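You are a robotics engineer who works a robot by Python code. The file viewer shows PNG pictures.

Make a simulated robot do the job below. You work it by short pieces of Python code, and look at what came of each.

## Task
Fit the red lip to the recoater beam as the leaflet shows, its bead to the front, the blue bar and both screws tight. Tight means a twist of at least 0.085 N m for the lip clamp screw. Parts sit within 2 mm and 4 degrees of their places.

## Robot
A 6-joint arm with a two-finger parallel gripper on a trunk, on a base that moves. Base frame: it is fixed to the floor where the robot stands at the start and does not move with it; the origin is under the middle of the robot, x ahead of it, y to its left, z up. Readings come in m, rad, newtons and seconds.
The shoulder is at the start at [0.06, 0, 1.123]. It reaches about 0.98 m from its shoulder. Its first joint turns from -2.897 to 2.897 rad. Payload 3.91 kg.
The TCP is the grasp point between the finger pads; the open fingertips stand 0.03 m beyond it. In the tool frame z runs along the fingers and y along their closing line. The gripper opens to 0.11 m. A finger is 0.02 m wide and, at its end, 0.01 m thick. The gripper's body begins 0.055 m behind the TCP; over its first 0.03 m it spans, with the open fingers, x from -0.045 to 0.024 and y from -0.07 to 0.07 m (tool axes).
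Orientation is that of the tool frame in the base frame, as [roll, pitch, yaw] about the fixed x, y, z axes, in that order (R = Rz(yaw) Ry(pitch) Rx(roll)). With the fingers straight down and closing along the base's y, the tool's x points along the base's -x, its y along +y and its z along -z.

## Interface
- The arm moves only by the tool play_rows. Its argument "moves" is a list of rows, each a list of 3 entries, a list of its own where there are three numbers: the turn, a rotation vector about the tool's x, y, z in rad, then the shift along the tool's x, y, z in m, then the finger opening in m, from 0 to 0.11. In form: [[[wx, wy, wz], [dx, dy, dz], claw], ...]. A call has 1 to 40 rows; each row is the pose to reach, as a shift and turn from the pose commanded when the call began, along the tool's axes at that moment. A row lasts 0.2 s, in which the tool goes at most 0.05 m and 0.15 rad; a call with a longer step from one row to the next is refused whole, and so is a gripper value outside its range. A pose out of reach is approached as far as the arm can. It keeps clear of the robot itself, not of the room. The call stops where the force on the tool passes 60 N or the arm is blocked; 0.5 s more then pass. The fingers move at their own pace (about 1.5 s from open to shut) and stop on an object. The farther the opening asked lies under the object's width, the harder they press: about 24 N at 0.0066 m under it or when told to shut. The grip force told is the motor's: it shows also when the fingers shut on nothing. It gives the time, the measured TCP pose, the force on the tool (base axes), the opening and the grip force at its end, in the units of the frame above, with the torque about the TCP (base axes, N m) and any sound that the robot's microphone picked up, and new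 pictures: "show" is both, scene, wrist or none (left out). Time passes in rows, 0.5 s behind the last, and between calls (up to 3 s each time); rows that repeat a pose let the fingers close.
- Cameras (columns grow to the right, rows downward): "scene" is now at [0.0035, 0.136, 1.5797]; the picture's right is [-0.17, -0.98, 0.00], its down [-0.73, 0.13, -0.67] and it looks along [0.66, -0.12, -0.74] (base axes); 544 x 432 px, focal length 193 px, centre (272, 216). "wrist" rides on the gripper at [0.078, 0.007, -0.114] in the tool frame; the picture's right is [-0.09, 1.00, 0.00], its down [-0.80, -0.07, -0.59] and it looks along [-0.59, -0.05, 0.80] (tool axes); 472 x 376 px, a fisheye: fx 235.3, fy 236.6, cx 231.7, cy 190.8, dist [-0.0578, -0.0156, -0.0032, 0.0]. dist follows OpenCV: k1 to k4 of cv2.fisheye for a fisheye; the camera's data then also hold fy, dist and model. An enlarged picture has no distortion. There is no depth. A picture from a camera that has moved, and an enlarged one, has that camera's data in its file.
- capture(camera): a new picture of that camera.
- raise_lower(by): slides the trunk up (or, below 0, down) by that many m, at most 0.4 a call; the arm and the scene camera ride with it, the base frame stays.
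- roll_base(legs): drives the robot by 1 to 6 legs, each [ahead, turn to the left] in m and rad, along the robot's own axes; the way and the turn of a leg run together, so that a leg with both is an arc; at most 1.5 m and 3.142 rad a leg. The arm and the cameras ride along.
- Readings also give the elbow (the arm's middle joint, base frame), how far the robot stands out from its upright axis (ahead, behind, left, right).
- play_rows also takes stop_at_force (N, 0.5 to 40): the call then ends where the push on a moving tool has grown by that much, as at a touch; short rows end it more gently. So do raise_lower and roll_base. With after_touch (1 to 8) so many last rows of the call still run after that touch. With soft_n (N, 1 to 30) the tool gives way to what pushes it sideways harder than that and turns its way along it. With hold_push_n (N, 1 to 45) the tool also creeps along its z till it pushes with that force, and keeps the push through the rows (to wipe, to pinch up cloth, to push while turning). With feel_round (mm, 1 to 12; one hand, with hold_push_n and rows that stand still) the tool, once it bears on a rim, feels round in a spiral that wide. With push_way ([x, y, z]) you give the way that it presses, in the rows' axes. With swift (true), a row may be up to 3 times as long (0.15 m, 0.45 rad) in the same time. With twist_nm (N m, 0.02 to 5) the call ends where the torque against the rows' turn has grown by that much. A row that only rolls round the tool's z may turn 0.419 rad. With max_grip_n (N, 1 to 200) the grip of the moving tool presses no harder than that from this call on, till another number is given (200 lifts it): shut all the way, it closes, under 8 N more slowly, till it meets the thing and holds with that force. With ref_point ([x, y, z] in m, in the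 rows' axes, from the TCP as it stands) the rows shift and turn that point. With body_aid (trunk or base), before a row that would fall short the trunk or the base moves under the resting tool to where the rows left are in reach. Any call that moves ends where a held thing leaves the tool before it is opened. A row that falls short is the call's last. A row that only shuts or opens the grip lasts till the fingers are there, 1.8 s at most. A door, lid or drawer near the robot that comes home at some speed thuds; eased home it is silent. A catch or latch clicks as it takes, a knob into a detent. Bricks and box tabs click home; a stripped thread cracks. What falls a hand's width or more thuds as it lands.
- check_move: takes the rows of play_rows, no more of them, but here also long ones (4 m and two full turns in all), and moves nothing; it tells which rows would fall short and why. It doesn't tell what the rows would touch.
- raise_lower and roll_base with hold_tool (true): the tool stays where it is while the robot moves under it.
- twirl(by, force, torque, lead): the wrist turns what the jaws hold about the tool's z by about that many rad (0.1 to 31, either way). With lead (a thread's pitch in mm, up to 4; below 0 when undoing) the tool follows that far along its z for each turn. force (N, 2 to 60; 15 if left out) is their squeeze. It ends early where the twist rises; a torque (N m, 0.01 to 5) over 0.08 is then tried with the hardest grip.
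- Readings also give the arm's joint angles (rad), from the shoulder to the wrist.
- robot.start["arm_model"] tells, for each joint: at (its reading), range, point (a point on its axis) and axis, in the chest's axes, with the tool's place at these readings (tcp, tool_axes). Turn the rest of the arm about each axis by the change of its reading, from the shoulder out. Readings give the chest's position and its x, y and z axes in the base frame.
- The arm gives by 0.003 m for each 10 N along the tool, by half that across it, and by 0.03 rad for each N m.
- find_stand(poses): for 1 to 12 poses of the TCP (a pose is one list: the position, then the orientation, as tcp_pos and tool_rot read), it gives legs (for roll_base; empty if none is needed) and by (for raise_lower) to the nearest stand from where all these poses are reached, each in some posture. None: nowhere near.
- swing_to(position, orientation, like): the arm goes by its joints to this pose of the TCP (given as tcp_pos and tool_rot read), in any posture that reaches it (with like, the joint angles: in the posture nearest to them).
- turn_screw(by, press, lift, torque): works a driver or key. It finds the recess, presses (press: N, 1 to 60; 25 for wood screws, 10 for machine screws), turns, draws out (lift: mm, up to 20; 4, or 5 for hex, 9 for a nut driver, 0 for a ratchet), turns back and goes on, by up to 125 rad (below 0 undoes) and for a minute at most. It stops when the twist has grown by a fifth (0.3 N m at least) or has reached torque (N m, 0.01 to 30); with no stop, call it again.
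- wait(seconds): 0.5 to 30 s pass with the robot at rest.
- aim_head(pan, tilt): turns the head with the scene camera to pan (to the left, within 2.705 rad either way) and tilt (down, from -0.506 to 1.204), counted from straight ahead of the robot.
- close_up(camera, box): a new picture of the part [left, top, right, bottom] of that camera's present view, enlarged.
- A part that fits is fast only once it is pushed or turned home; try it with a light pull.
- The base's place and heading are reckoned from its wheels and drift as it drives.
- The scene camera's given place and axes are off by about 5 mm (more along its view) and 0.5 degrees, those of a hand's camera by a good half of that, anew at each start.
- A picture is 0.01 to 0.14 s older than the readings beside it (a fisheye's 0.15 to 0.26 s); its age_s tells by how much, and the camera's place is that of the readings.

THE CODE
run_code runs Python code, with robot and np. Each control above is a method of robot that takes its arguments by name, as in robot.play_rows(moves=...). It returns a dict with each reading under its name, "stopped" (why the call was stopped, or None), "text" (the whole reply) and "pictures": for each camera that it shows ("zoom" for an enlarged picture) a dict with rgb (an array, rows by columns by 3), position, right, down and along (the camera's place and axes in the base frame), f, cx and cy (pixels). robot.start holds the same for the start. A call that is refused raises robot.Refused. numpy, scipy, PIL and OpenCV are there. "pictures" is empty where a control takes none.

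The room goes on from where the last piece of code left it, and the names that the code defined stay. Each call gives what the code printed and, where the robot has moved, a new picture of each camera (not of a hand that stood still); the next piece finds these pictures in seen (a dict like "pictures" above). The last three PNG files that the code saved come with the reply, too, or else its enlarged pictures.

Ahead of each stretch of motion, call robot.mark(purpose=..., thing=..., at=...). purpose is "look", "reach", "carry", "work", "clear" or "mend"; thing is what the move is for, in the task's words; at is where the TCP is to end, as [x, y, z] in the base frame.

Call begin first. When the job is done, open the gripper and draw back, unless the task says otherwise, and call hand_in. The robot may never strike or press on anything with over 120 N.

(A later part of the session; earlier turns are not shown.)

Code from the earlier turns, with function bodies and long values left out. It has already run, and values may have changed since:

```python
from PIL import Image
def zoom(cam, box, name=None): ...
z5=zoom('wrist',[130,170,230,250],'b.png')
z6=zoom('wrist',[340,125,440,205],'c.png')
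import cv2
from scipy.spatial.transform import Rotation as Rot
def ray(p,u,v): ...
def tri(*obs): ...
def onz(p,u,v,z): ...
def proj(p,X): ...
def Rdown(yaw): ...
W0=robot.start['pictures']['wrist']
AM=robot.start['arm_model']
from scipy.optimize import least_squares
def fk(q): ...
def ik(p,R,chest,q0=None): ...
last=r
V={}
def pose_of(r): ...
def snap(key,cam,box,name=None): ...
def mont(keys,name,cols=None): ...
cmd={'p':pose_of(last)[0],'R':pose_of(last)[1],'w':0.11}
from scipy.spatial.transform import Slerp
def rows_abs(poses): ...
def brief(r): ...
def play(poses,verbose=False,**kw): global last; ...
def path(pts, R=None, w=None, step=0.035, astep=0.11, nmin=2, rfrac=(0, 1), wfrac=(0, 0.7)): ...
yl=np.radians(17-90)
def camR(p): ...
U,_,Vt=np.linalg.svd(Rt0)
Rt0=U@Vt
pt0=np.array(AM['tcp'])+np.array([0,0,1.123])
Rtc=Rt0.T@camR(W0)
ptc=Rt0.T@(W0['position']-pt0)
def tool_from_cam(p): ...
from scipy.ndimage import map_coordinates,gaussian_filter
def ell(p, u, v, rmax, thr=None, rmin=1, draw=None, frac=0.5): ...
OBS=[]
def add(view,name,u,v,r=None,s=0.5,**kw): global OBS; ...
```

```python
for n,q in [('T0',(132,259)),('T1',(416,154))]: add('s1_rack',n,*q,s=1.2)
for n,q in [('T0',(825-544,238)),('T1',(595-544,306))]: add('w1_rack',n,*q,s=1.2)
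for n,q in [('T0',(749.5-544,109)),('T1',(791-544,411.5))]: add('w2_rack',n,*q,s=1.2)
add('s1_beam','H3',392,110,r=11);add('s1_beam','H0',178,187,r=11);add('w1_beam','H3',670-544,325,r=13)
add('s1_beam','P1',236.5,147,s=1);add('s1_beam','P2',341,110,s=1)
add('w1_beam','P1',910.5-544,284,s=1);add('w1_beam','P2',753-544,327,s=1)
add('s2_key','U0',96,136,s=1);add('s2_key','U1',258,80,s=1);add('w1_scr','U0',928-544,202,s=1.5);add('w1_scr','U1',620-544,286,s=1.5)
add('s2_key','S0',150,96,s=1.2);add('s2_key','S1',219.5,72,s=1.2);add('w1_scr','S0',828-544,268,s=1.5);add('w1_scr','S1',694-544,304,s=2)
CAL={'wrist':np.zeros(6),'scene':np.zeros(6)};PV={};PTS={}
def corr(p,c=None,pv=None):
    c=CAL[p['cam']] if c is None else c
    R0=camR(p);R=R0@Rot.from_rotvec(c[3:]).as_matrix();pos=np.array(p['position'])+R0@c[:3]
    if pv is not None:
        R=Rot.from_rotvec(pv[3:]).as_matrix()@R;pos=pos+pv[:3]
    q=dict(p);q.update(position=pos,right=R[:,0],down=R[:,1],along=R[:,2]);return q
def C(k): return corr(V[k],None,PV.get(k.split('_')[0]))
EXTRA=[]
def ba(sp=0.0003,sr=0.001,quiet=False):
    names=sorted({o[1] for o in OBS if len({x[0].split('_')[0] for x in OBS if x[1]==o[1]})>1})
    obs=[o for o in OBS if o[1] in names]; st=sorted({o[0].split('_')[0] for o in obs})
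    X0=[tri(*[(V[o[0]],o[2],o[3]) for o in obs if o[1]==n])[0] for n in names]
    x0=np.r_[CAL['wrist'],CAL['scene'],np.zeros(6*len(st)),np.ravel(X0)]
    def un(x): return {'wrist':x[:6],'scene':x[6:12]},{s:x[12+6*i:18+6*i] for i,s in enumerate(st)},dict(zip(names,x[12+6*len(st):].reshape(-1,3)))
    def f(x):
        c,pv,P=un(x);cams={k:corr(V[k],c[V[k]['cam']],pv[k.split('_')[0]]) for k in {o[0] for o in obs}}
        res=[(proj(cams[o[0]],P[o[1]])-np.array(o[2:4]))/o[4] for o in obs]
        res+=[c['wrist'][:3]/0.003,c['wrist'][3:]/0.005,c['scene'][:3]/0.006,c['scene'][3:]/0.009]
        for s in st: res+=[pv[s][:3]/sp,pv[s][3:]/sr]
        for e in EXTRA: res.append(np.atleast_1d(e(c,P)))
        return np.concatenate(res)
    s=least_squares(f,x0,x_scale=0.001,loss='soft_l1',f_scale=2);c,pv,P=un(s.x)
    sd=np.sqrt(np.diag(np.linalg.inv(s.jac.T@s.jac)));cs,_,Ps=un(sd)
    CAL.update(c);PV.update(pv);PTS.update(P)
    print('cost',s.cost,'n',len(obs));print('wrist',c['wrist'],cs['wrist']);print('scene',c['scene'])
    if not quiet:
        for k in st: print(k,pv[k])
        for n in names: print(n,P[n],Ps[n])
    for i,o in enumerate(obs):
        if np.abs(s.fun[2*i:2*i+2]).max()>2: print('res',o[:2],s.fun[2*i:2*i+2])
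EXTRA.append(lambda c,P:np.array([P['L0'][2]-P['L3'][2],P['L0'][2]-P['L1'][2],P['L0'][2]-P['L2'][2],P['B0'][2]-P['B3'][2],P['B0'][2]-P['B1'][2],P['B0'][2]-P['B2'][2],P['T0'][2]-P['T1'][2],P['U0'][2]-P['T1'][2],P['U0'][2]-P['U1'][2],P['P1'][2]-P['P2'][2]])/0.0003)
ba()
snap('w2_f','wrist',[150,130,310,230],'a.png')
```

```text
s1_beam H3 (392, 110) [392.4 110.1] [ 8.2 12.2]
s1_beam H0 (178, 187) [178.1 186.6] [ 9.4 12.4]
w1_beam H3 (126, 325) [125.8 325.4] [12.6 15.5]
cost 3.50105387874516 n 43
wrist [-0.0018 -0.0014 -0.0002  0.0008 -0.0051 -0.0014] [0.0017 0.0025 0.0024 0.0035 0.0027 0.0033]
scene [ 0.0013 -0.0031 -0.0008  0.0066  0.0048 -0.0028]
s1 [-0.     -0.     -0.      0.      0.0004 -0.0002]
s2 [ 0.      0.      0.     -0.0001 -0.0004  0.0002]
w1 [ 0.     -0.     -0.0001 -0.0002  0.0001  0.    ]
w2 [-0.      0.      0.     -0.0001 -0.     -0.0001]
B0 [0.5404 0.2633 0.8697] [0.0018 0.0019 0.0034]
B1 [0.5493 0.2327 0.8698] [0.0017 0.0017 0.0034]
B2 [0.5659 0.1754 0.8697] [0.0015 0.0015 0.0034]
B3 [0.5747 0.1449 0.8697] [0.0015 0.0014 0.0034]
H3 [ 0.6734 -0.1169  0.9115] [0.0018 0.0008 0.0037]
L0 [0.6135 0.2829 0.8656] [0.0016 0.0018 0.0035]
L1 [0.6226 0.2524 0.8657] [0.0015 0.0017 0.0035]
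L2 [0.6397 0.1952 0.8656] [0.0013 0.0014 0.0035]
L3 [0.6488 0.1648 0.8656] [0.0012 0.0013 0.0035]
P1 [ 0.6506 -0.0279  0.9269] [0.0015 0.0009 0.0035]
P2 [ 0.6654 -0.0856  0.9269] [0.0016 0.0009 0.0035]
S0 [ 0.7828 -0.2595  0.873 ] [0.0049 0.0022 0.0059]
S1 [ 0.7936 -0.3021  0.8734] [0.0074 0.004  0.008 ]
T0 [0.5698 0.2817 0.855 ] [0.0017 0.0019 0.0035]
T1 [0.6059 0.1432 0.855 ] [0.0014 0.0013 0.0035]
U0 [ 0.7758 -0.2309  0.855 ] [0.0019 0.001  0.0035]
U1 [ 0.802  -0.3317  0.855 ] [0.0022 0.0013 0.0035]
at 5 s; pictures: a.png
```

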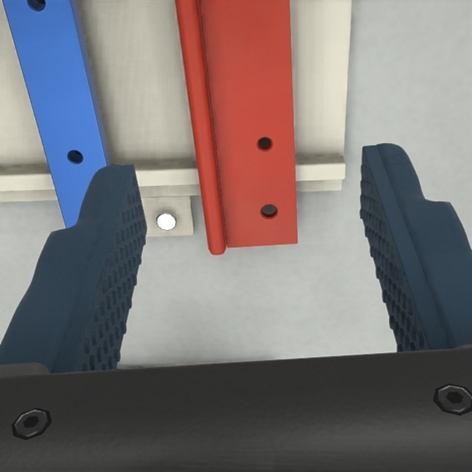

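```python
def toolcam(p):
    # corrected camera expressed in the tool frame
    p=dict(p);p.setdefault('cam','wrist');t,R=tool_from_cam(p);q=corr(p);Ri=R.inv()
    q.update(position=Ri.apply(q['position']-t),right=Ri.apply(q['right']),down=Ri.apply(q['down']),along=Ri.apply(q['along']));return q
tf=toolcam(V['w2_f'])
print(tf['position'])
for q in [(134,165),(363,146),(147,213),(361,195)]:
    print(q,onz(tf,*q,0.03))
print('z5',onz(toolcam(z5),180,95,0.03))
print('w1',onz(toolcam(V['w1_beam']),957-544,128,0.03),onz(toolcam(V['w1_beam']),944-544,236,0.03))
c=C('w2_a');z=PTS['L0'][2]
ax=(PTS['L0']-PTS['L3']);ax[2]=0;ax/=np.linalg.norm(ax);nx=np.array([ax[1],-ax[0],0]);Lc=(PTS['L0']+PTS['L3'])/2
print('lip yaw',np.degrees(np.arctan2(nx[1],nx[0])),Lc,np.linalg.norm(PTS['L0']-PTS['L3']),np.linalg.norm(PTS['L1']-PTS['L2']))
def lipc(X): return np.array([(X-Lc)@ax,(X-Lc)@nx,X[2]])
for k,q,dz in [('w2_a',(376,78),0),('w2_a',(199,95),0),('w2_a',(155,115),0.002),('w2_a',(198,112),0.002),('w2_b',(887-472,384),0),('w2_b',(722-472,393),0),('w2_b',(677-472,400),0.002),('w2_b',(718-472,398),0.002)]:
    print(k,q,lipc(onz(C(k),*q,z+dz)))
snap('w2_fl','wrist',[170,145,210,185]);snap('w2_fr','wrist',[260,138,300,178]);mont(['w2_fl','w2_fr'],'a.png')
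```

```text
[ 0.0791  0.0054 -0.113 ]
(134, 165) [ 0.0079 -0.0283  0.03  ]
(363, 146) [0.0081 0.0279 0.03  ]
(147, 213) [-0.0061 -0.0276  0.03  ]
(361, 195) [-0.0056  0.0277  0.03  ]
z5 [-0.011  -0.0553  0.03  ]
w1 [0.0079 0.0545 0.03  ] [-0.0111  0.0547  0.03  ]
lip yaw 16.6206170561808 [0.6311 0.2239 0.8656] 0.12322991393191526 0.05966926025601347
w2_a (376, 78) [0.0794 0.012  0.8656]
w2_a (199, 95) [ 0.0795 -0.0193  0.8656]
w2_a (155, 115) [ 0.0773 -0.0273  0.8676]
w2_a (198, 112) [ 0.0771 -0.0197  0.8676]
w2_b (415, 384) [-0.0795  0.012   0.8656]
w2_b (250, 393) [-0.0793 -0.0194  0.8656]
w2_b (205, 400) [-0.0789 -0.0278  0.8676]
w2_b (246, 398) [-0.079  -0.02    0.8676]
at 5 s; pictures: a.png
```

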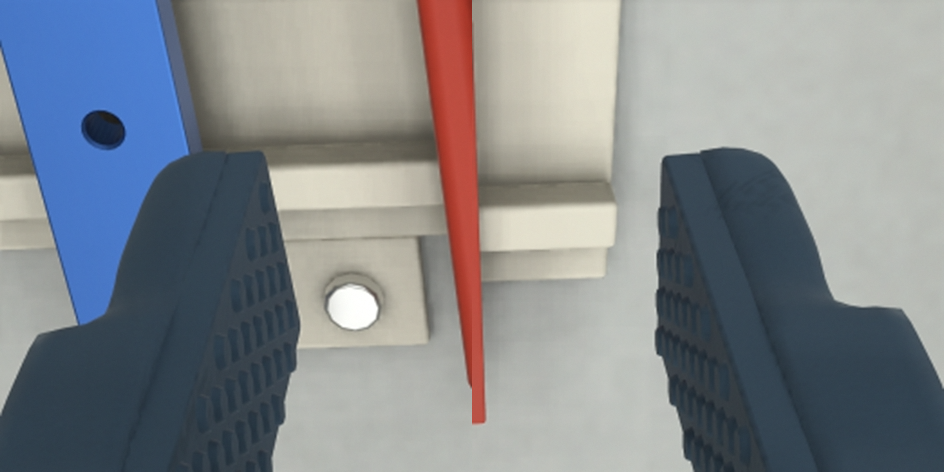

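```python
EXTRA.append(lambda c,P:np.array([np.linalg.norm(P['L0']-P['L3'])-0.124,np.linalg.norm(P['B0']-P['B3'])-0.124])/0.0006)
ba(quiet=True)
Lc=(PTS['L0']+PTS['L3'])/2;print(Lc)
cmd['p']=cmd['p']+np.array([0.0012,0.0,0.0012])
G=Lc-0.008*nx
yl=np.arctan2(nx[1],nx[0])-np.pi/2
robot.mark(purpose='reach',thing='red lip',at=[G[0],G[1],0.888])
play(path([(G[0],G[1],0.912)],Rdown(yl),0.056,step=0.025))
snap('w3_rack','wrist',[110,10,320,220]);print(tool_from_cam(V['w3_rack'])[0],tool_from_cam(V['w3_rack'])[1].as_euler('xyz'),cmd['p'],cmd['R'].as_euler('xyz'))
def snapat(key,X,half=25,cam='wrist'):
    full=robot.capture(camera=cam)['pictures'][cam];full=dict(full);full['cam']=cam
    u,v=proj(corr(full),X);H,W=full['rgb'].shape[:2]
    hx=half*(1 if cam=='wrist' else 544/432)
    u=np.clip(u,hx,W-hx);v=np.clip(v,half,H-half)
    p=snap(key,cam,[u-hx,v-half,u+hx,v+half]);return proj(corr(p),X)
for n in ['L0','L1','L2','L3','B0','B1']:
    print(n,snapat('w3_'+n,PTS[n]))
mont(['w3_rack'],'a.png');mont(['w3_L0','w3_L1','w3_L2'],'b.png');mont(['w3_L3','w3_B0','w3_B1'],'c.png')
```

```text
cost 3.964134049204466 n 43
wrist [-0.0024 -0.0028 -0.0006  0.0011 -0.0047 -0.0007] [0.0016 0.0023 0.0024 0.0035 0.0027 0.0033]
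scene [ 0.0017 -0.0024 -0.0036  0.0058  0.0043 -0.0022]
[0.6305 0.2248 0.864 ]
t 6.5 pos [0.6231, 0.2229, 0.9087] rot [-3.137, 0.001, 1.863] F [0.2, 0.1, -1.0] M [-0.02, 0.03, 0.01] w 0.0553 g 0.0 stopped None
[0.621  0.2231 0.9109] [-3.1363 -0.0003  1.8623] [0.6228 0.2225 0.912 ] [-3.1416  0.      1.8609]
L0 [227.4371 258.662 ]
L1 [231.8514 251.5213]
L2 [236.6051 237.2712]
L3 [230.6801 230.1296]
B0 [269.9571 267.5745]
B1 [264.1715 256.3378]
at 7 s; pictures: scene, wrist, a.png, b.png, c.png
```

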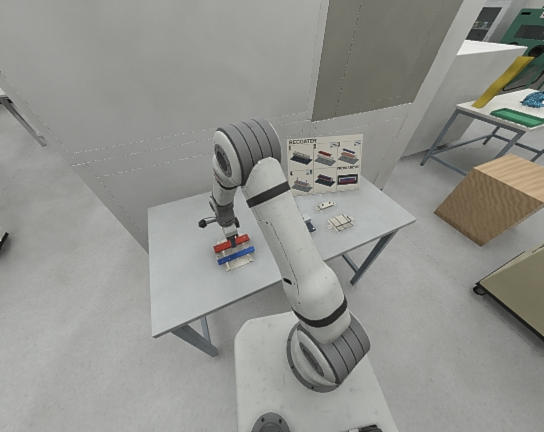

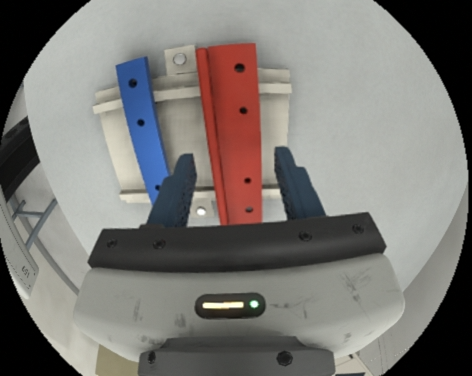

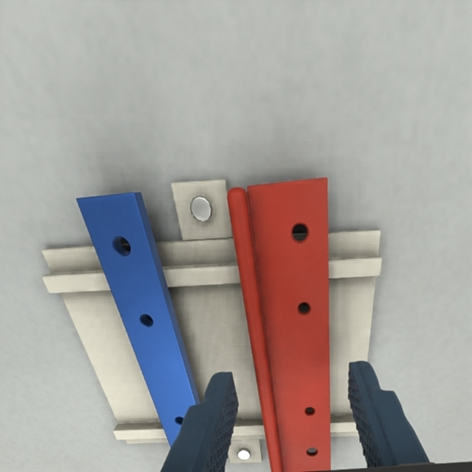

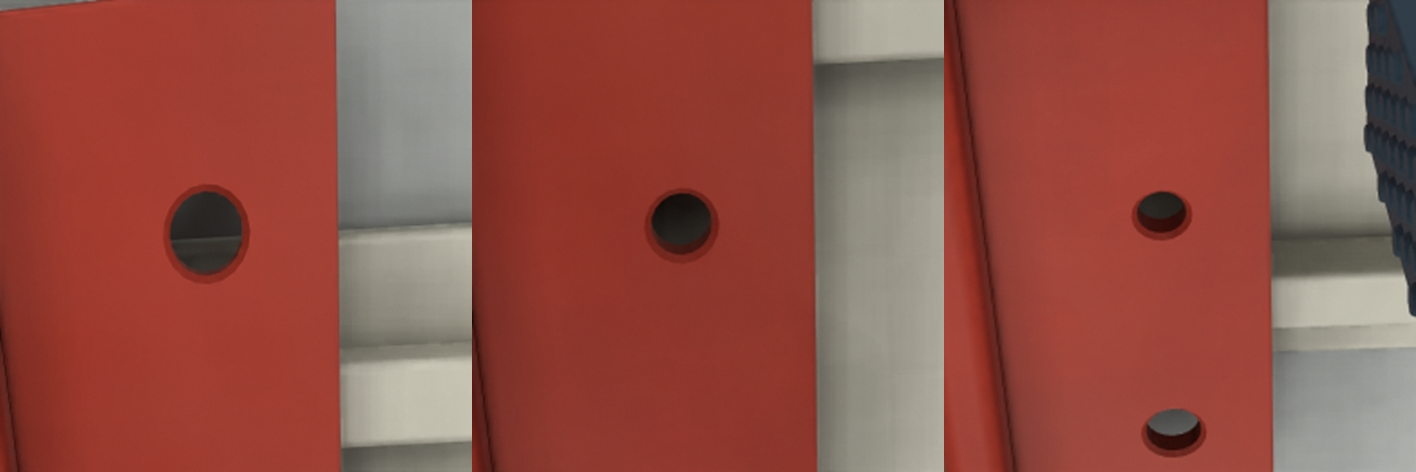

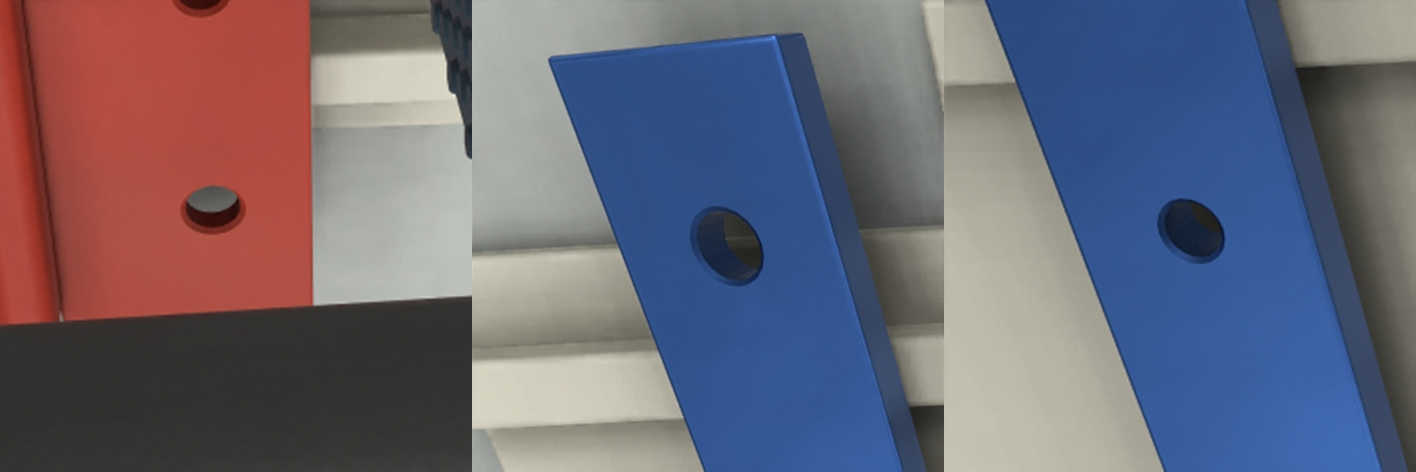

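```python
print(last['text'])
def fkw(r):
    p,R=fk(r['joint angles']);A=np.array(r['chest axes']).T
    return p,Rot.from_matrix(R)
ch=np.array([0.108,0,1.123])
for q in [[0.365, 0.023, 0.0, 2.18, -0.002, 0.939, -0.363],[-0.461, 0.543, 0.0, 1.871, 0.002, 0.733, 1.731],last['joint angles']]:
    p,R=fk(q);print(p+ch,Rot.from_matrix(R).as_euler('xyz'))
print(last['joint angles'],last['tcp_pos'])
for k in ['w3_rack','w3_L0','w3_B1']: print(V[k]['position'],V[k]['along'])
print(seen['wrist']['position'],seen['scene']['position'],V['s1_rack']['position'],V['s2_key']['position'])
rr=robot.capture(camera='wrist');print(rr['text'],rr.keys())
```

```text
t: 6.5
tcp_pos: [0.6231, 0.2229, 0.9087]
tool_rot: [-3.137, 0.001, 1.863]
ft_force: [0.2, 0.1, -1.0]
moment: [-0.02, 0.03, 0.01]
gripper_width: 0.0553
grip_force: 0.0
joint angles: [-0.454, 0.681, 0.0, 1.908, 0.002, 0.559, 1.731]
elbow: [0.4198, 0.1251, 1.4084]
joints allow a turn about the tool's z of: [1.222, -4.712]
trunk travel left (down, up): [-0.548, 0.062]
robot x, y, heading: [0.1057, -0.0002, 0.001]
stands out: [0.576, 0.26, 0.324, 0.263]
chest position: [0.1089, -0.0002, 1.1227]
chest axes: [[1.0, 0.0002, -0.0001], [-0.0002, 1.0, 0.0], [0.0001, 0.0, 1.0]]
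head pan, tilt: [-0.173, 0.84]
[ 0.5114 -0.1315  1.1291] [-3.1403 -0.0008  3.1407]
[0.6265 0.2281 0.9899] [-3.1362 -0.0005  1.87  ]
[0.6228 0.2222 0.9101] [-3.1352 -0.0001  1.8628]
[-0.454, 0.681, 0.0, 1.908, 0.002, 0.559, 1.731] [0.6231, 0.2229, 0.9087]
[0.6061 0.2997 1.0246] [ 0.1161 -0.5836 -0.8037]
[0.6061 0.2997 1.0246] [ 0.1161 -0.5836 -0.8037]
[0.6061 0.2997 1.0246] [ 0.1161 -0.5836 -0.8037]
[0.6061 0.2997 1.0246] [0.1114 0.136  1.5797] [0.11   0.1359 1.5797] [0.1111 0.1357 1.5797]
taken dict_keys(['stopped', 'text', 'taken', 'pictures'])
at 7 s; pictures: none, as the robot has not moved
```

```python
def fkw(r):
    p,R=fk(r['joint angles']);A=np.array(r['chest axes'],float).T
    A=Rot.from_matrix(A)
    return np.array(r['chest position'])+A.apply(p),A*Rot.from_matrix(R)
ptc=np.array([0.078,0.007,-0.114])
def repose(p,tR):
    t,R=tR;M=R.as_matrix()@Rtc
    p.update(position=t+R.apply(ptc),right=M[:,0],down=M[:,1],along=M[:,2],tcp=t,R=R)
st={'w1':{'joint angles':[0.365, 0.023, 0.0, 2.18, -0.002, 0.939, -0.363],'chest position':[0.1077, 0.0009, 1.123],'chest axes':[[1.0, 0.0002, 0.001], [-0.0002, 1.0, 0.0], [-0.001, 0.0, 1.0]]},
'w2':{'joint angles':[-0.461, 0.543, 0.0, 1.871, 0.002, 0.733, 1.731],'chest position':[0.1088, -0.0003, 1.1227],'chest axes':[[1.0, 0.0002, 0.0], [-0.0002, 1.0, 0.0001], [0.0, -0.0001, 1.0]]},'w3':last}
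for k in V:
    if k[0]=='w': repose(V[k],fkw(st[k.split('_')[0]]))
pose_of=fkw
def snap(key,cam,box,name=None):
    p=dict(zoom(cam,[int(round(b)) for b in box],name)); p['cam']=cam
    if cam=='wrist': repose(p,fkw(last))
    V[key]=p; return p
def fullcam(cam='wrist'):
    p=dict(robot.capture(camera=cam)['pictures'][cam]);p['cam']=cam
    if cam=='wrist': repose(p,fkw(last))
    return p
def snapat(key,X,half=25,cam='wrist'):
    full=fullcam(cam)
    u,v=proj(corr(full),X);H,W=full['rgb'].shape[:2]
    hx=half*(1 if cam=='wrist' else 544/432)
    u=np.clip(u,hx,W-hx);v=np.clip(v,half,H-half)
    p=snap(key,cam,[u-hx,v-half,u+hx,v+half]);return proj(corr(p),X)
def brief(r):
    p,R=fkw(r)
    print('t',r['t'],'fk',p,R.as_euler('xyz'),'err mm',np.round((p-cmd['p'])*1000,1),'F',r['ft_force'],'M',r['moment'],'w',r['gripper_width'],'g',r['grip_force'],'stopped',r['stopped'])
for n,q in [('L0',(206.5,233.5)),('L1',(681.5-472,225.5)),('L2',(1162-944,215.5)),('L3',(212.5,210)),('B0',(727-472,246)),('B1',(1191-944,231.5))]:
    add('w3_'+n,n,*q,s=1.0)
add('w3_rack','T0',201,208,s=1);add('w3_rack','T1',244,454.5,s=1)
# fingertips are symmetric about the tool's y = 0
def fing(c,P):
    p=V['w2_f'];q=corr(p,c['wrist']);Ri=p['R'].inv()
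    q.update(position=Ri.apply(q['position']-p['tcp']),right=Ri.apply(q['right']),down=Ri.apply(q['down']),along=Ri.apply(q['along']))
    a=onz(q,134,165,0.03);b=onz(q,363,146,0.03)
    return np.array([(a[1]+b[1])/2/0.0002,(a[0]-b[0])/0.0004])
EXTRA.append(fing)
ba()
print(np.linalg.norm(PTS['L0']-PTS['L3']),np.linalg.norm(PTS['L1']-PTS['L2']))
tf=toolcam(V['w2_f']);print(tf['position'])
for q in [(134,165),(363,146),(147,213),(361,195)]: print(q,onz(tf,*q,0.03))
```

```text
cost 10.341801943337007 n 51
wrist [-0.0012 -0.0044 -0.0007  0.0023 -0.0093  0.0002] [0.0004 0.0023 0.0025 0.0029 0.0017 0.0022]
scene [-0.0019 -0.0019 -0.005   0.0038  0.0074 -0.0013]
s1 [-0.      0.     -0.      0.0001  0.0005 -0.0002]
s2 [ 0.     -0.      0.     -0.0002 -0.0005  0.0001]
w1 [ 0.     -0.0001 -0.0001 -0.0003  0.0001 -0.0005]
w2 [ 0.0001 -0.     -0.0003  0.0002 -0.0002  0.0001]
w3 [-0.0001  0.0001  0.0005 -0.0002  0.0002  0.0001]
B0 [0.5393 0.2668 0.8646] [0.0006 0.0012 0.0032]
B1 [0.5481 0.2359 0.8646] [0.0006 0.0011 0.0032]
B2 [0.5646 0.1781 0.8646] [0.0006 0.001  0.0032]
B3 [0.5734 0.1473 0.8646] [0.0007 0.0009 0.0032]
H3 [ 0.6722 -0.1169  0.9068] [0.0016 0.0005 0.0036]
L0 [0.6131 0.2864 0.8602] [0.0005 0.0012 0.0032]
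L1 [0.6221 0.2555 0.8603] [0.0005 0.0011 0.0032]
L2 [0.6391 0.1978 0.8602] [0.0005 0.001  0.0032]
L3 [0.648  0.1671 0.8603] [0.0005 0.0009 0.0032]
P1 [ 0.6494 -0.0271  0.9225] [0.0012 0.0007 0.0034]
P2 [ 0.6642 -0.0853  0.9225] [0.0013 0.0006 0.0034]
S0 [ 0.7821 -0.2613  0.8678] [0.0048 0.0021 0.0059]
S1 [ 0.7933 -0.3045  0.8678] [0.0074 0.004  0.0081]
T0 [0.5689 0.2855 0.8495] [0.0006 0.0012 0.0032]
T1 [0.6049 0.1456 0.8495] [0.0007 0.001  0.0032]
U0 [ 0.7753 -0.2325  0.8495] [0.0016 0.0007 0.0033]
U1 [ 0.8014 -0.3343  0.8495] [0.002  0.0009 0.0033]
0.12426136778888536 0.06017933637568049
[ 0.0821  0.0061 -0.112 ]
(134, 165) [ 0.0118 -0.0279  0.03  ]
(363, 146) [0.0118 0.0279 0.03  ]
(147, 213) [-0.0021 -0.0272  0.03  ]
(361, 195) [-0.0017  0.0276  0.03  ]
at 7 s; pictures: none, as the robot has not moved
```

```python
def crop(p,box,sc=4):
    im=p['rgb'][box[1]:box[3],box[0]:box[2]]
    return np.array(Image.fromarray(im).resize((im.shape[1]*sc,im.shape[0]*sc),Image.BICUBIC))
def gam(im,g=0.55): return (255*(im/255.)**g).astype(np.uint8)
mont([gam(crop(V['w1_beam'],(372,100,472,300),3)),gam(crop(z5,(80,0,220,200),3)),gam(crop(z6,(0,250,140,450),3))],'a.png')
mont([gam(V['w2_fl']['rgb']),gam(V['w2_fr']['rgb'])],'b.png')
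snapat('s3_g',cmd['p']-[0,0,0.03],22,'scene');mont(['s3_g'],'c.png')
```

```text
at 7 s; pictures: a.png, b.png, c.png
```

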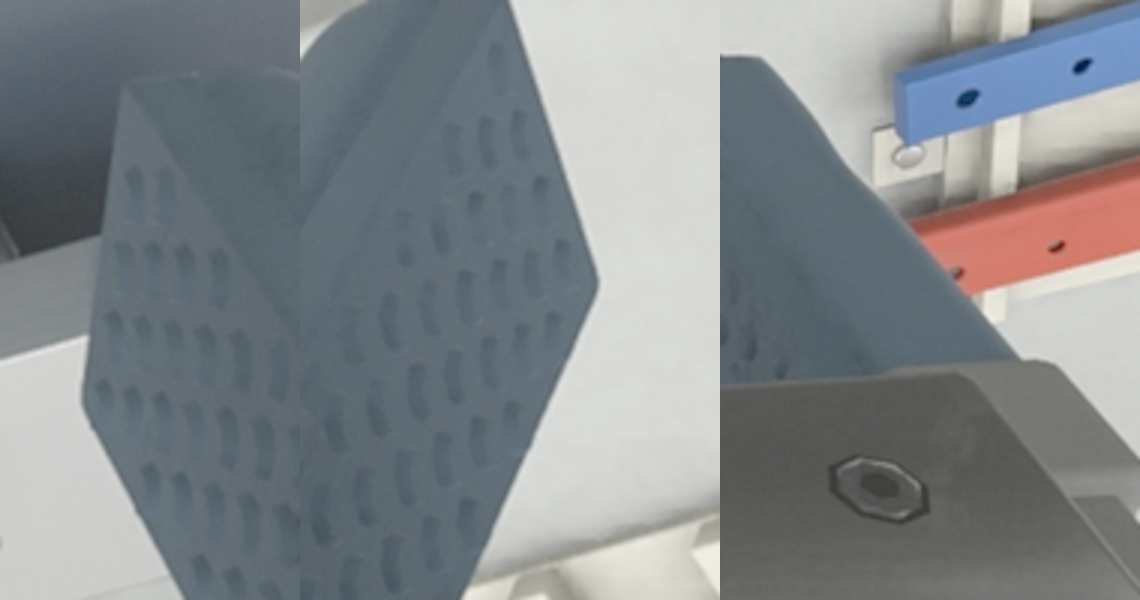

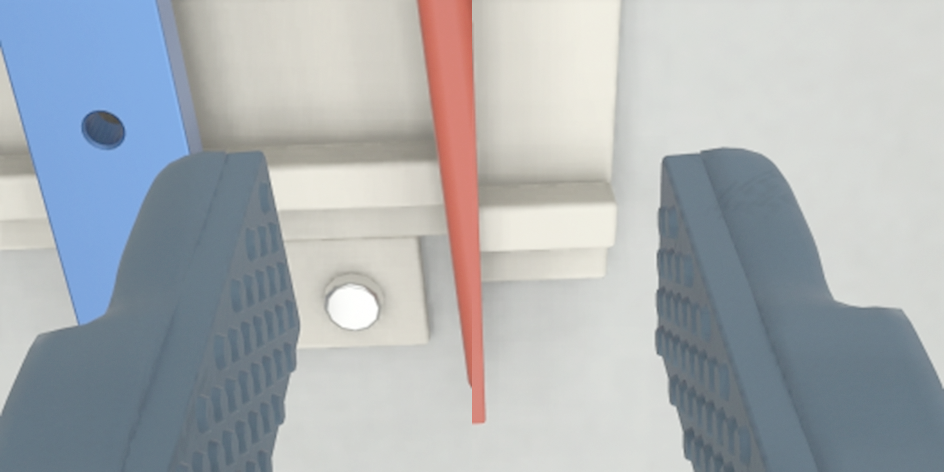

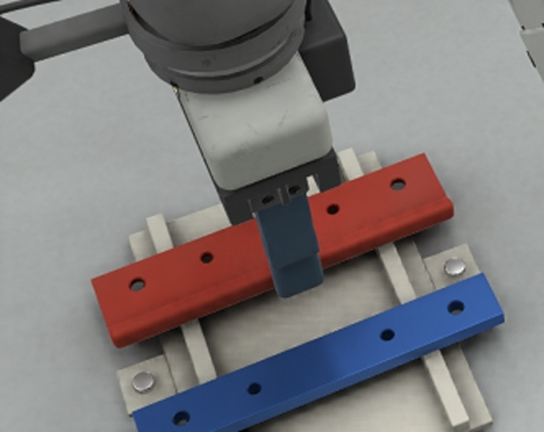

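```python
def toolcam(p,c=None):
    q=dict(p);q['cam']='wrist';repose(q,(np.zeros(3),Rot.identity()));return corr(q,c)
for nm,p,qs in [('fl',V['w2_fl'],[(263,151),(299,330)]),('fr',V['w2_fr'],[(664-472,157),(656-472,320)]),('w1',V['w1_beam'],[(372+123/3,100+83/3),(372+82/3,100+402/3)]),('z5',z5,[(80+299/3,283/3)])]:
    print(nm,p['f'],p['cx'],p['cy'],p.get('fy'))
    for q in qs: print('  ',q,onz(toolcam(p),*q,0.03),onz(toolcam(p,np.zeros(6)),*q,0.03))
W3=fullcam()
mont([gam(crop(W0,(130,140,190,200),8)),gam(crop(W3,(160,140,220,200),8))],'a.png')
```

```text
fl 1760.8 558.1 435.5 None
   (263, 151) [ 0.0119 -0.0281  0.03  ] [ 0.0062 -0.0262  0.03  ]
   (299, 330) [-0.0072 -0.0283  0.03  ] [-0.0132 -0.0264  0.03  ]
fr 1760.8 -141.2 491.4 None
   (192, 157) [0.0117 0.0279 0.03  ] [0.0062 0.0305 0.03  ]
   (184, 320) [-0.0049  0.0274  0.03  ] [-0.0107  0.0302  0.03  ]
w1 1019.9 43.2 335.5 None
   (413.0, 127.66666666666667) [0.0116 0.0542 0.03  ] [0.0061 0.0574 0.03  ]
   (399.3333333333333, 234.0) [-0.0069  0.0542  0.03  ] [-0.0127  0.0575  0.03  ]
z5 996.0 479.2 144.7 None
   (179.66666666666669, 94.33333333333333) [-0.0068 -0.0547  0.03  ] [-0.0127 -0.0531  0.03  ]
at 7 s; pictures: a.png
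```

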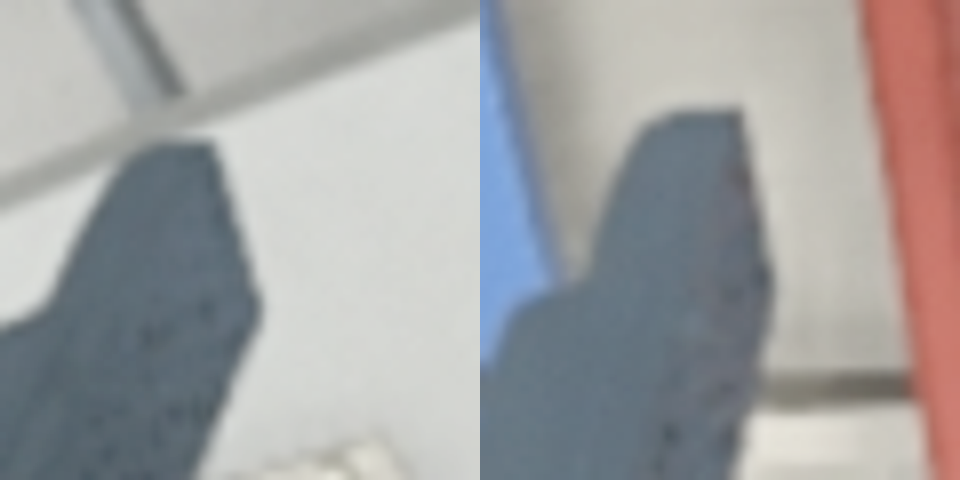

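```python
def fing(c,P):
    a=onz(toolcam(V['w2_fl'],c['wrist']),263,151,0.03);a2=onz(toolcam(V['w2_fl'],c['wrist']),299,330,0.03);b=onz(toolcam(V['w2_fr'],c['wrist']),192,157,0.03)
    d=onz(toolcam(V['w1_beam'],c['wrist']),399.3,234,0.03);e=onz(toolcam(z5,c['wrist']),179.7,94.3,0.03)
    return np.array([(a[1]+b[1])/2/0.0002,(d[1]+e[1])/2/0.0002,(a[0]-b[0])/0.0003,(d[0]-e[0])/0.0003,(a[0]+a2[0])/2/0.0003,((d[1]-e[1])-(b[1]-a[1])-0.0547)/0.001])
EXTRA[-1]=fing
ba()
ax=(PTS['L0']-PTS['L3']);ax[2]=0;ax/=np.linalg.norm(ax);nx=np.array([ax[1],-ax[0],0]);Lc=(PTS['L0']+PTS['L3'])/2
G=Lc-0.008*nx;yl=np.arctan2(nx[1],nx[0])-np.pi/2
print(G,np.degrees(yl),fkw(last)[0])
p,R=fkw(last)
for off in [(0,-0.0377,0.03),(0,-0.0377,0.026),(0,-0.028,0.03),(0.01,-0.028,0.03),(-0.01,-0.028,0.03)]:
    print(off,proj(corr(V['s3_g']),p+R.apply(off)))
for n in ['L0','L1','L2','L3']: print(n,proj(corr(V['s3_g']),PTS[n]))
```

```text
cost 11.63032798707981 n 51
wrist [-0.0008 -0.0022 -0.0028  0.0017 -0.0095 -0.0007] [0.0003 0.0005 0.0017 0.0027 0.0016 0.0015]
scene [-0.0019 -0.0035 -0.0059  0.0048  0.0073 -0.002 ]
s1 [-0.      0.     -0.      0.0002  0.0005 -0.0002]
s2 [ 0.     -0.      0.     -0.0002 -0.0005  0.0001]
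w1 [ 0.0001 -0.0001 -0.0001 -0.0004  0.     -0.0007]
w2 [ 0.0001 -0.     -0.0004  0.0003 -0.0002  0.0001]
w3 [-0.0001  0.0001  0.0006 -0.0002  0.0003  0.0001]
B0 [0.5398 0.2663 0.8678] [0.0005 0.0008 0.0013]
B1 [0.5486 0.2354 0.8679] [0.0004 0.0008 0.0013]
B2 [0.5651 0.1777 0.8679] [0.0004 0.0007 0.0013]
B3 [0.5739 0.147  0.8679] [0.0005 0.0007 0.0013]
H3 [ 0.6727 -0.1167  0.9102] [0.0015 0.0005 0.0022]
L0 [0.6135 0.2859 0.8635] [0.0004 0.0008 0.0014]
L1 [0.6225 0.2551 0.8635] [0.0004 0.0008 0.0014]
L2 [0.6395 0.1974 0.8635] [0.0003 0.0007 0.0014]
L3 [0.6484 0.1668 0.8635] [0.0004 0.0007 0.0014]
P1 [ 0.6499 -0.027   0.9258] [0.0011 0.0006 0.0019]
P2 [ 0.6647 -0.0852  0.9258] [0.0012 0.0005 0.0019]
S0 [ 0.7829 -0.2611  0.8712] [0.0048 0.0021 0.0051]
S1 [ 0.7943 -0.3044  0.871 ] [0.0073 0.004  0.0075]
T0 [0.5694 0.285  0.8528] [0.0005 0.0009 0.0015]
T1 [0.6054 0.1452 0.8528] [0.0005 0.0008 0.0015]
U0 [ 0.7761 -0.2324  0.8528] [0.0014 0.0007 0.0015]
U1 [ 0.8023 -0.3341  0.8528] [0.0016 0.0009 0.0015]
[0.6233 0.2241 0.8635] -73.6386007641412 [0.6236 0.2221 0.9097]
(0, -0.0377, 0.03) [302.2967 289.1378]
(0, -0.0377, 0.026) [301.0231 284.0422]
(0, -0.028, 0.03) [294.9104 272.4788]
(0.01, -0.028, 0.03) [273.2072 281.0965]
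(-0.01, -0.028, 0.03) [316.4541 263.9245]
L0 [136.6108 284.792 ]
L1 [205.9494 258.1386]
L2 [331.7218 209.9548]
L3 [396.4514 185.2035]
at 7 s; pictures: none, as the robot has not moved
```

```python
def tgt(p): return np.array(p,float)+(cmd['p']-fkw(last)[0])
T=tgt([G[0],G[1],0.888])
robot.mark(purpose='reach',thing='red lip',at=[G[0],G[1],0.888])
r=play(path([(T[0],T[1],0.90),T],Rdown(yl),0.055,step=0.01),stop_at_force=6)
if not r['stopped']:
    play([(cmd['p'],cmd['R'],0.032)]*2)
snap('w4_f','wrist',[170,110,300,230],'a.png')
snap('w4_fl','wrist',[185,140,225,180]);snap('w4_fr','wrist',[245,135,285,175]);mont([gam(V['w4_fl']['rgb']),gam(V['w4_fr']['rgb'])],'b.png')
```

```text
t 7.8 fk [0.6234 0.2237 0.8887] [-3.135   0.0001  1.862 ] err mm [ 0.9 -0.8 -1.6] F [-0.2, 0.5, 0.2] M [0.0, 0.03, -0.02] w 0.0553 g 0.0 stopped None
t 8.9 fk [0.6239 0.224  0.8891] [-3.135   0.0001  1.853 ] err mm [ 1.4 -0.5 -1.2] F [0.8, 0.3, 0.1] M [-0.03, 0.0, -0.01] w 0.0395 g 23.8 stopped None
at 9 s; pictures: scene, wrist, a.png, b.png
```

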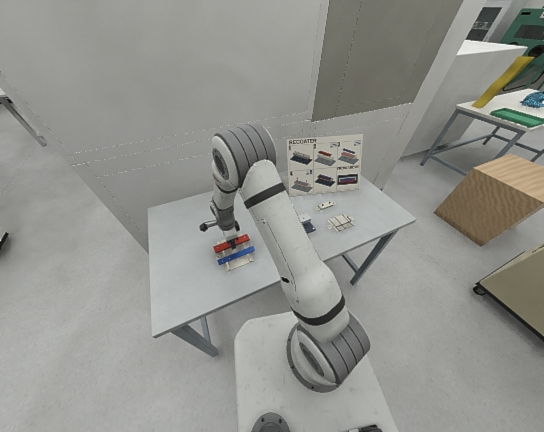

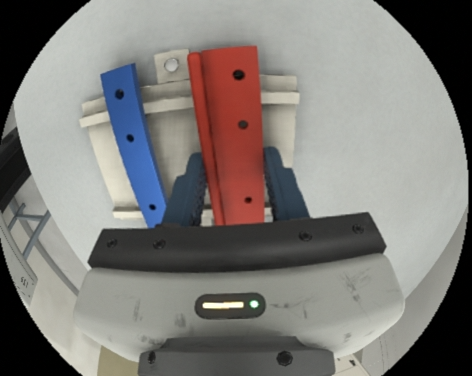

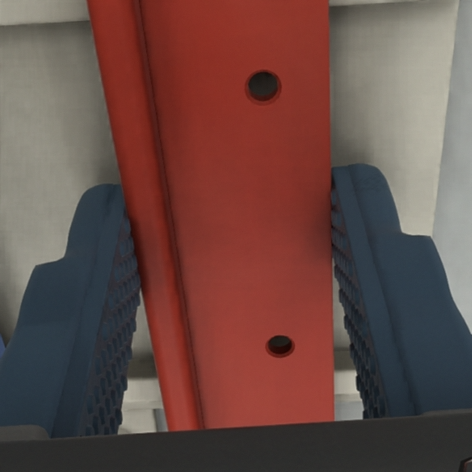

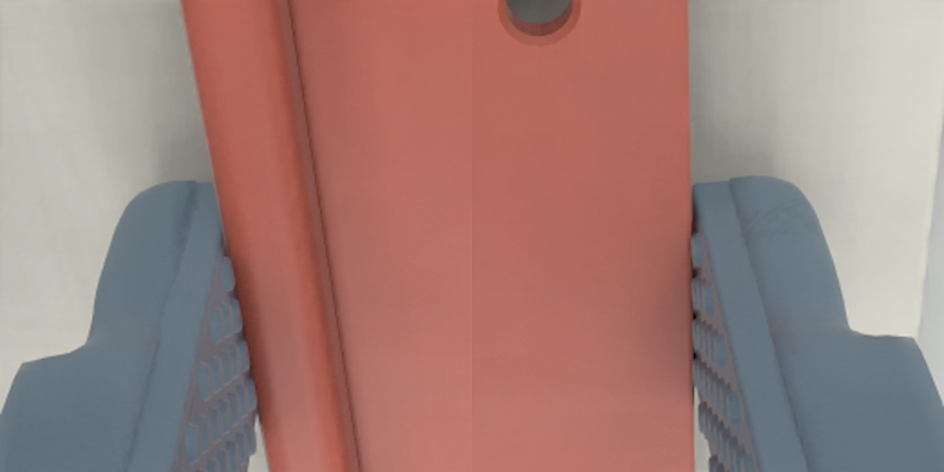

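```python
for n in ['B0','B1','B2']:
    q=snapat('w4_'+n,PTS[n]); print(n,q)
    add('w4_'+n,n,*q,r=70 if n=='B0' else 55,s=1.0,thr=14)
q=snapat('w4_T0',PTS['T0']);print(q)
mont(['w4_B0','w4_B1','w4_B2'],'a.png')
Pc=(PTS['P1']+PTS['P2'])/2;bx=PTS['P1']-PTS['P2'];bx[2]=0;bx/=np.linalg.norm(bx);bn=np.array([bx[1],-bx[0],0]);yb=np.arctan2(bn[1],bn[0])-np.pi/2
print(Pc,np.degrees(yb))
W4=fullcam();im=W4['rgb'].copy();im=cv2.resize(im,None,fx=2,fy=2,interpolation=cv2.INTER_CUBIC)
for (da,dn,z),col in [((0,-0.024,0.975),(0,255,0)),((0.01,-0.08,0.975),(255,255,0)),((0,-0.03,1.0),(0,255,255))]:
    t=Pc+da*bx+dn*bn;t[2]=z;q=dict(W4);repose(q,(t,Rdown(yb)))
    for X in [PTS['P1'],PTS['P2'],Pc+0.062*bx-[0,0,0.016],Pc-0.062*bx-[0,0,0.016]]:
        u=proj(corr(q),X);cv2.circle(im,(int(u[0]*2),int(u[1]*2)),4,col,-1)
mont([im],'b.png')
```

```text
B0 [276.2028 267.7229]
w4_B0 B0 (np.float64(276.2027539559069), np.float64(267.72287614987226)) [282.7 271.3] [61.6 94.6]
B1 [263.9837 258.2647]
w4_B1 B1 (np.float64(263.983677360825), np.float64(258.26472391905554)) [271.7 265.4] [55.9 80.3]
B2 [247.8307 229.8214]
w4_B2 B2 (np.float64(247.83065842818098), np.float64(229.82136660431917)) [255.1 239.7] [46.2 67.1]
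[260.624  265.8924]
[ 0.6573 -0.0561  0.9258] -75.67657439099008
at 9 s; pictures: a.png, b.png
```

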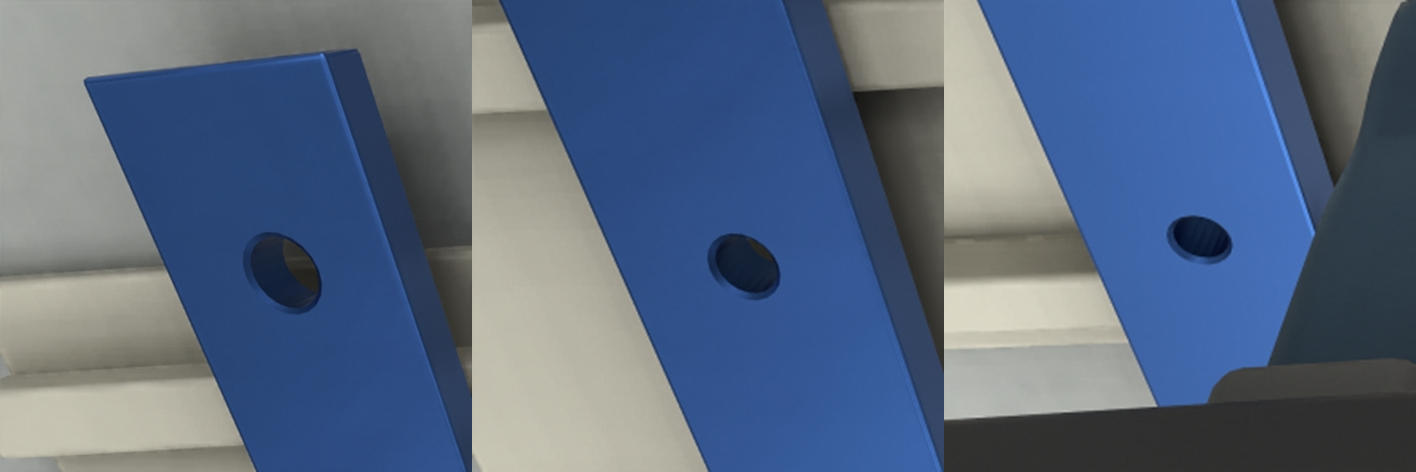

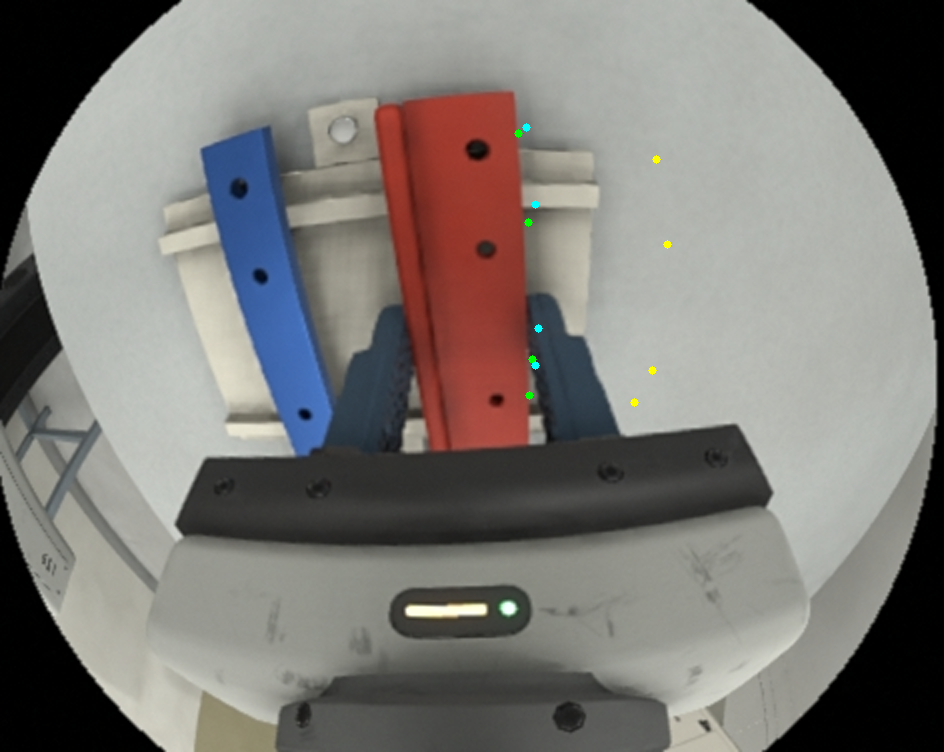

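```python
add('w4_B0','B0',282.5,272.5,s=1);add('w4_B1','B1',272,266,s=1);add('w4_B2','B2',255.5,240,s=1)
t=Pc+0.01*bx-0.072*bn;t[2]=0.977
robot.mark(purpose='carry',thing='red lip',at=list(t))
p0=cmd['p'].copy()
play(path([p0+[0,0,0.09],p0+[0,-0.02,0.11],t],Rdown(yb),0.032,step=0.035))
PTS['H0']=Pc+0.062*bx-[0,0,0.0156]
for n in ['H0','P1','P2','H3']: print(n,snapat('w5_'+n,PTS[n],20))
mont(['w5_H0','w5_P1'],'a.png');mont(['w5_P2','w5_H3'],'b.png')
snap('w5_l0','wrist',[218,55,258,95]);snap('w5_l1','wrist',[223,105,263,145]);snap('w5_l2','wrist',[228,180,268,220]);mont(['w5_l0','w5_l1','w5_l2'],'c.png')
```

```text
t 12.2 fk [ 0.5865 -0.0638  0.9768] [-3.138  -0.0027  1.819 ] err mm [ 1.5  0.5 -0.2] F [0.8, 0.5, -0.9] M [-0.01, 0.02, 0.0] w 0.0395 g 23.9 stopped None
H0 [213.3039 264.0164]
P1 [215.069  249.8355]
P2 [222.9272 237.52  ]
H3 [225.9491 233.0012]
at 12 s; pictures: scene, wrist, a.png, b.png, c.png
```

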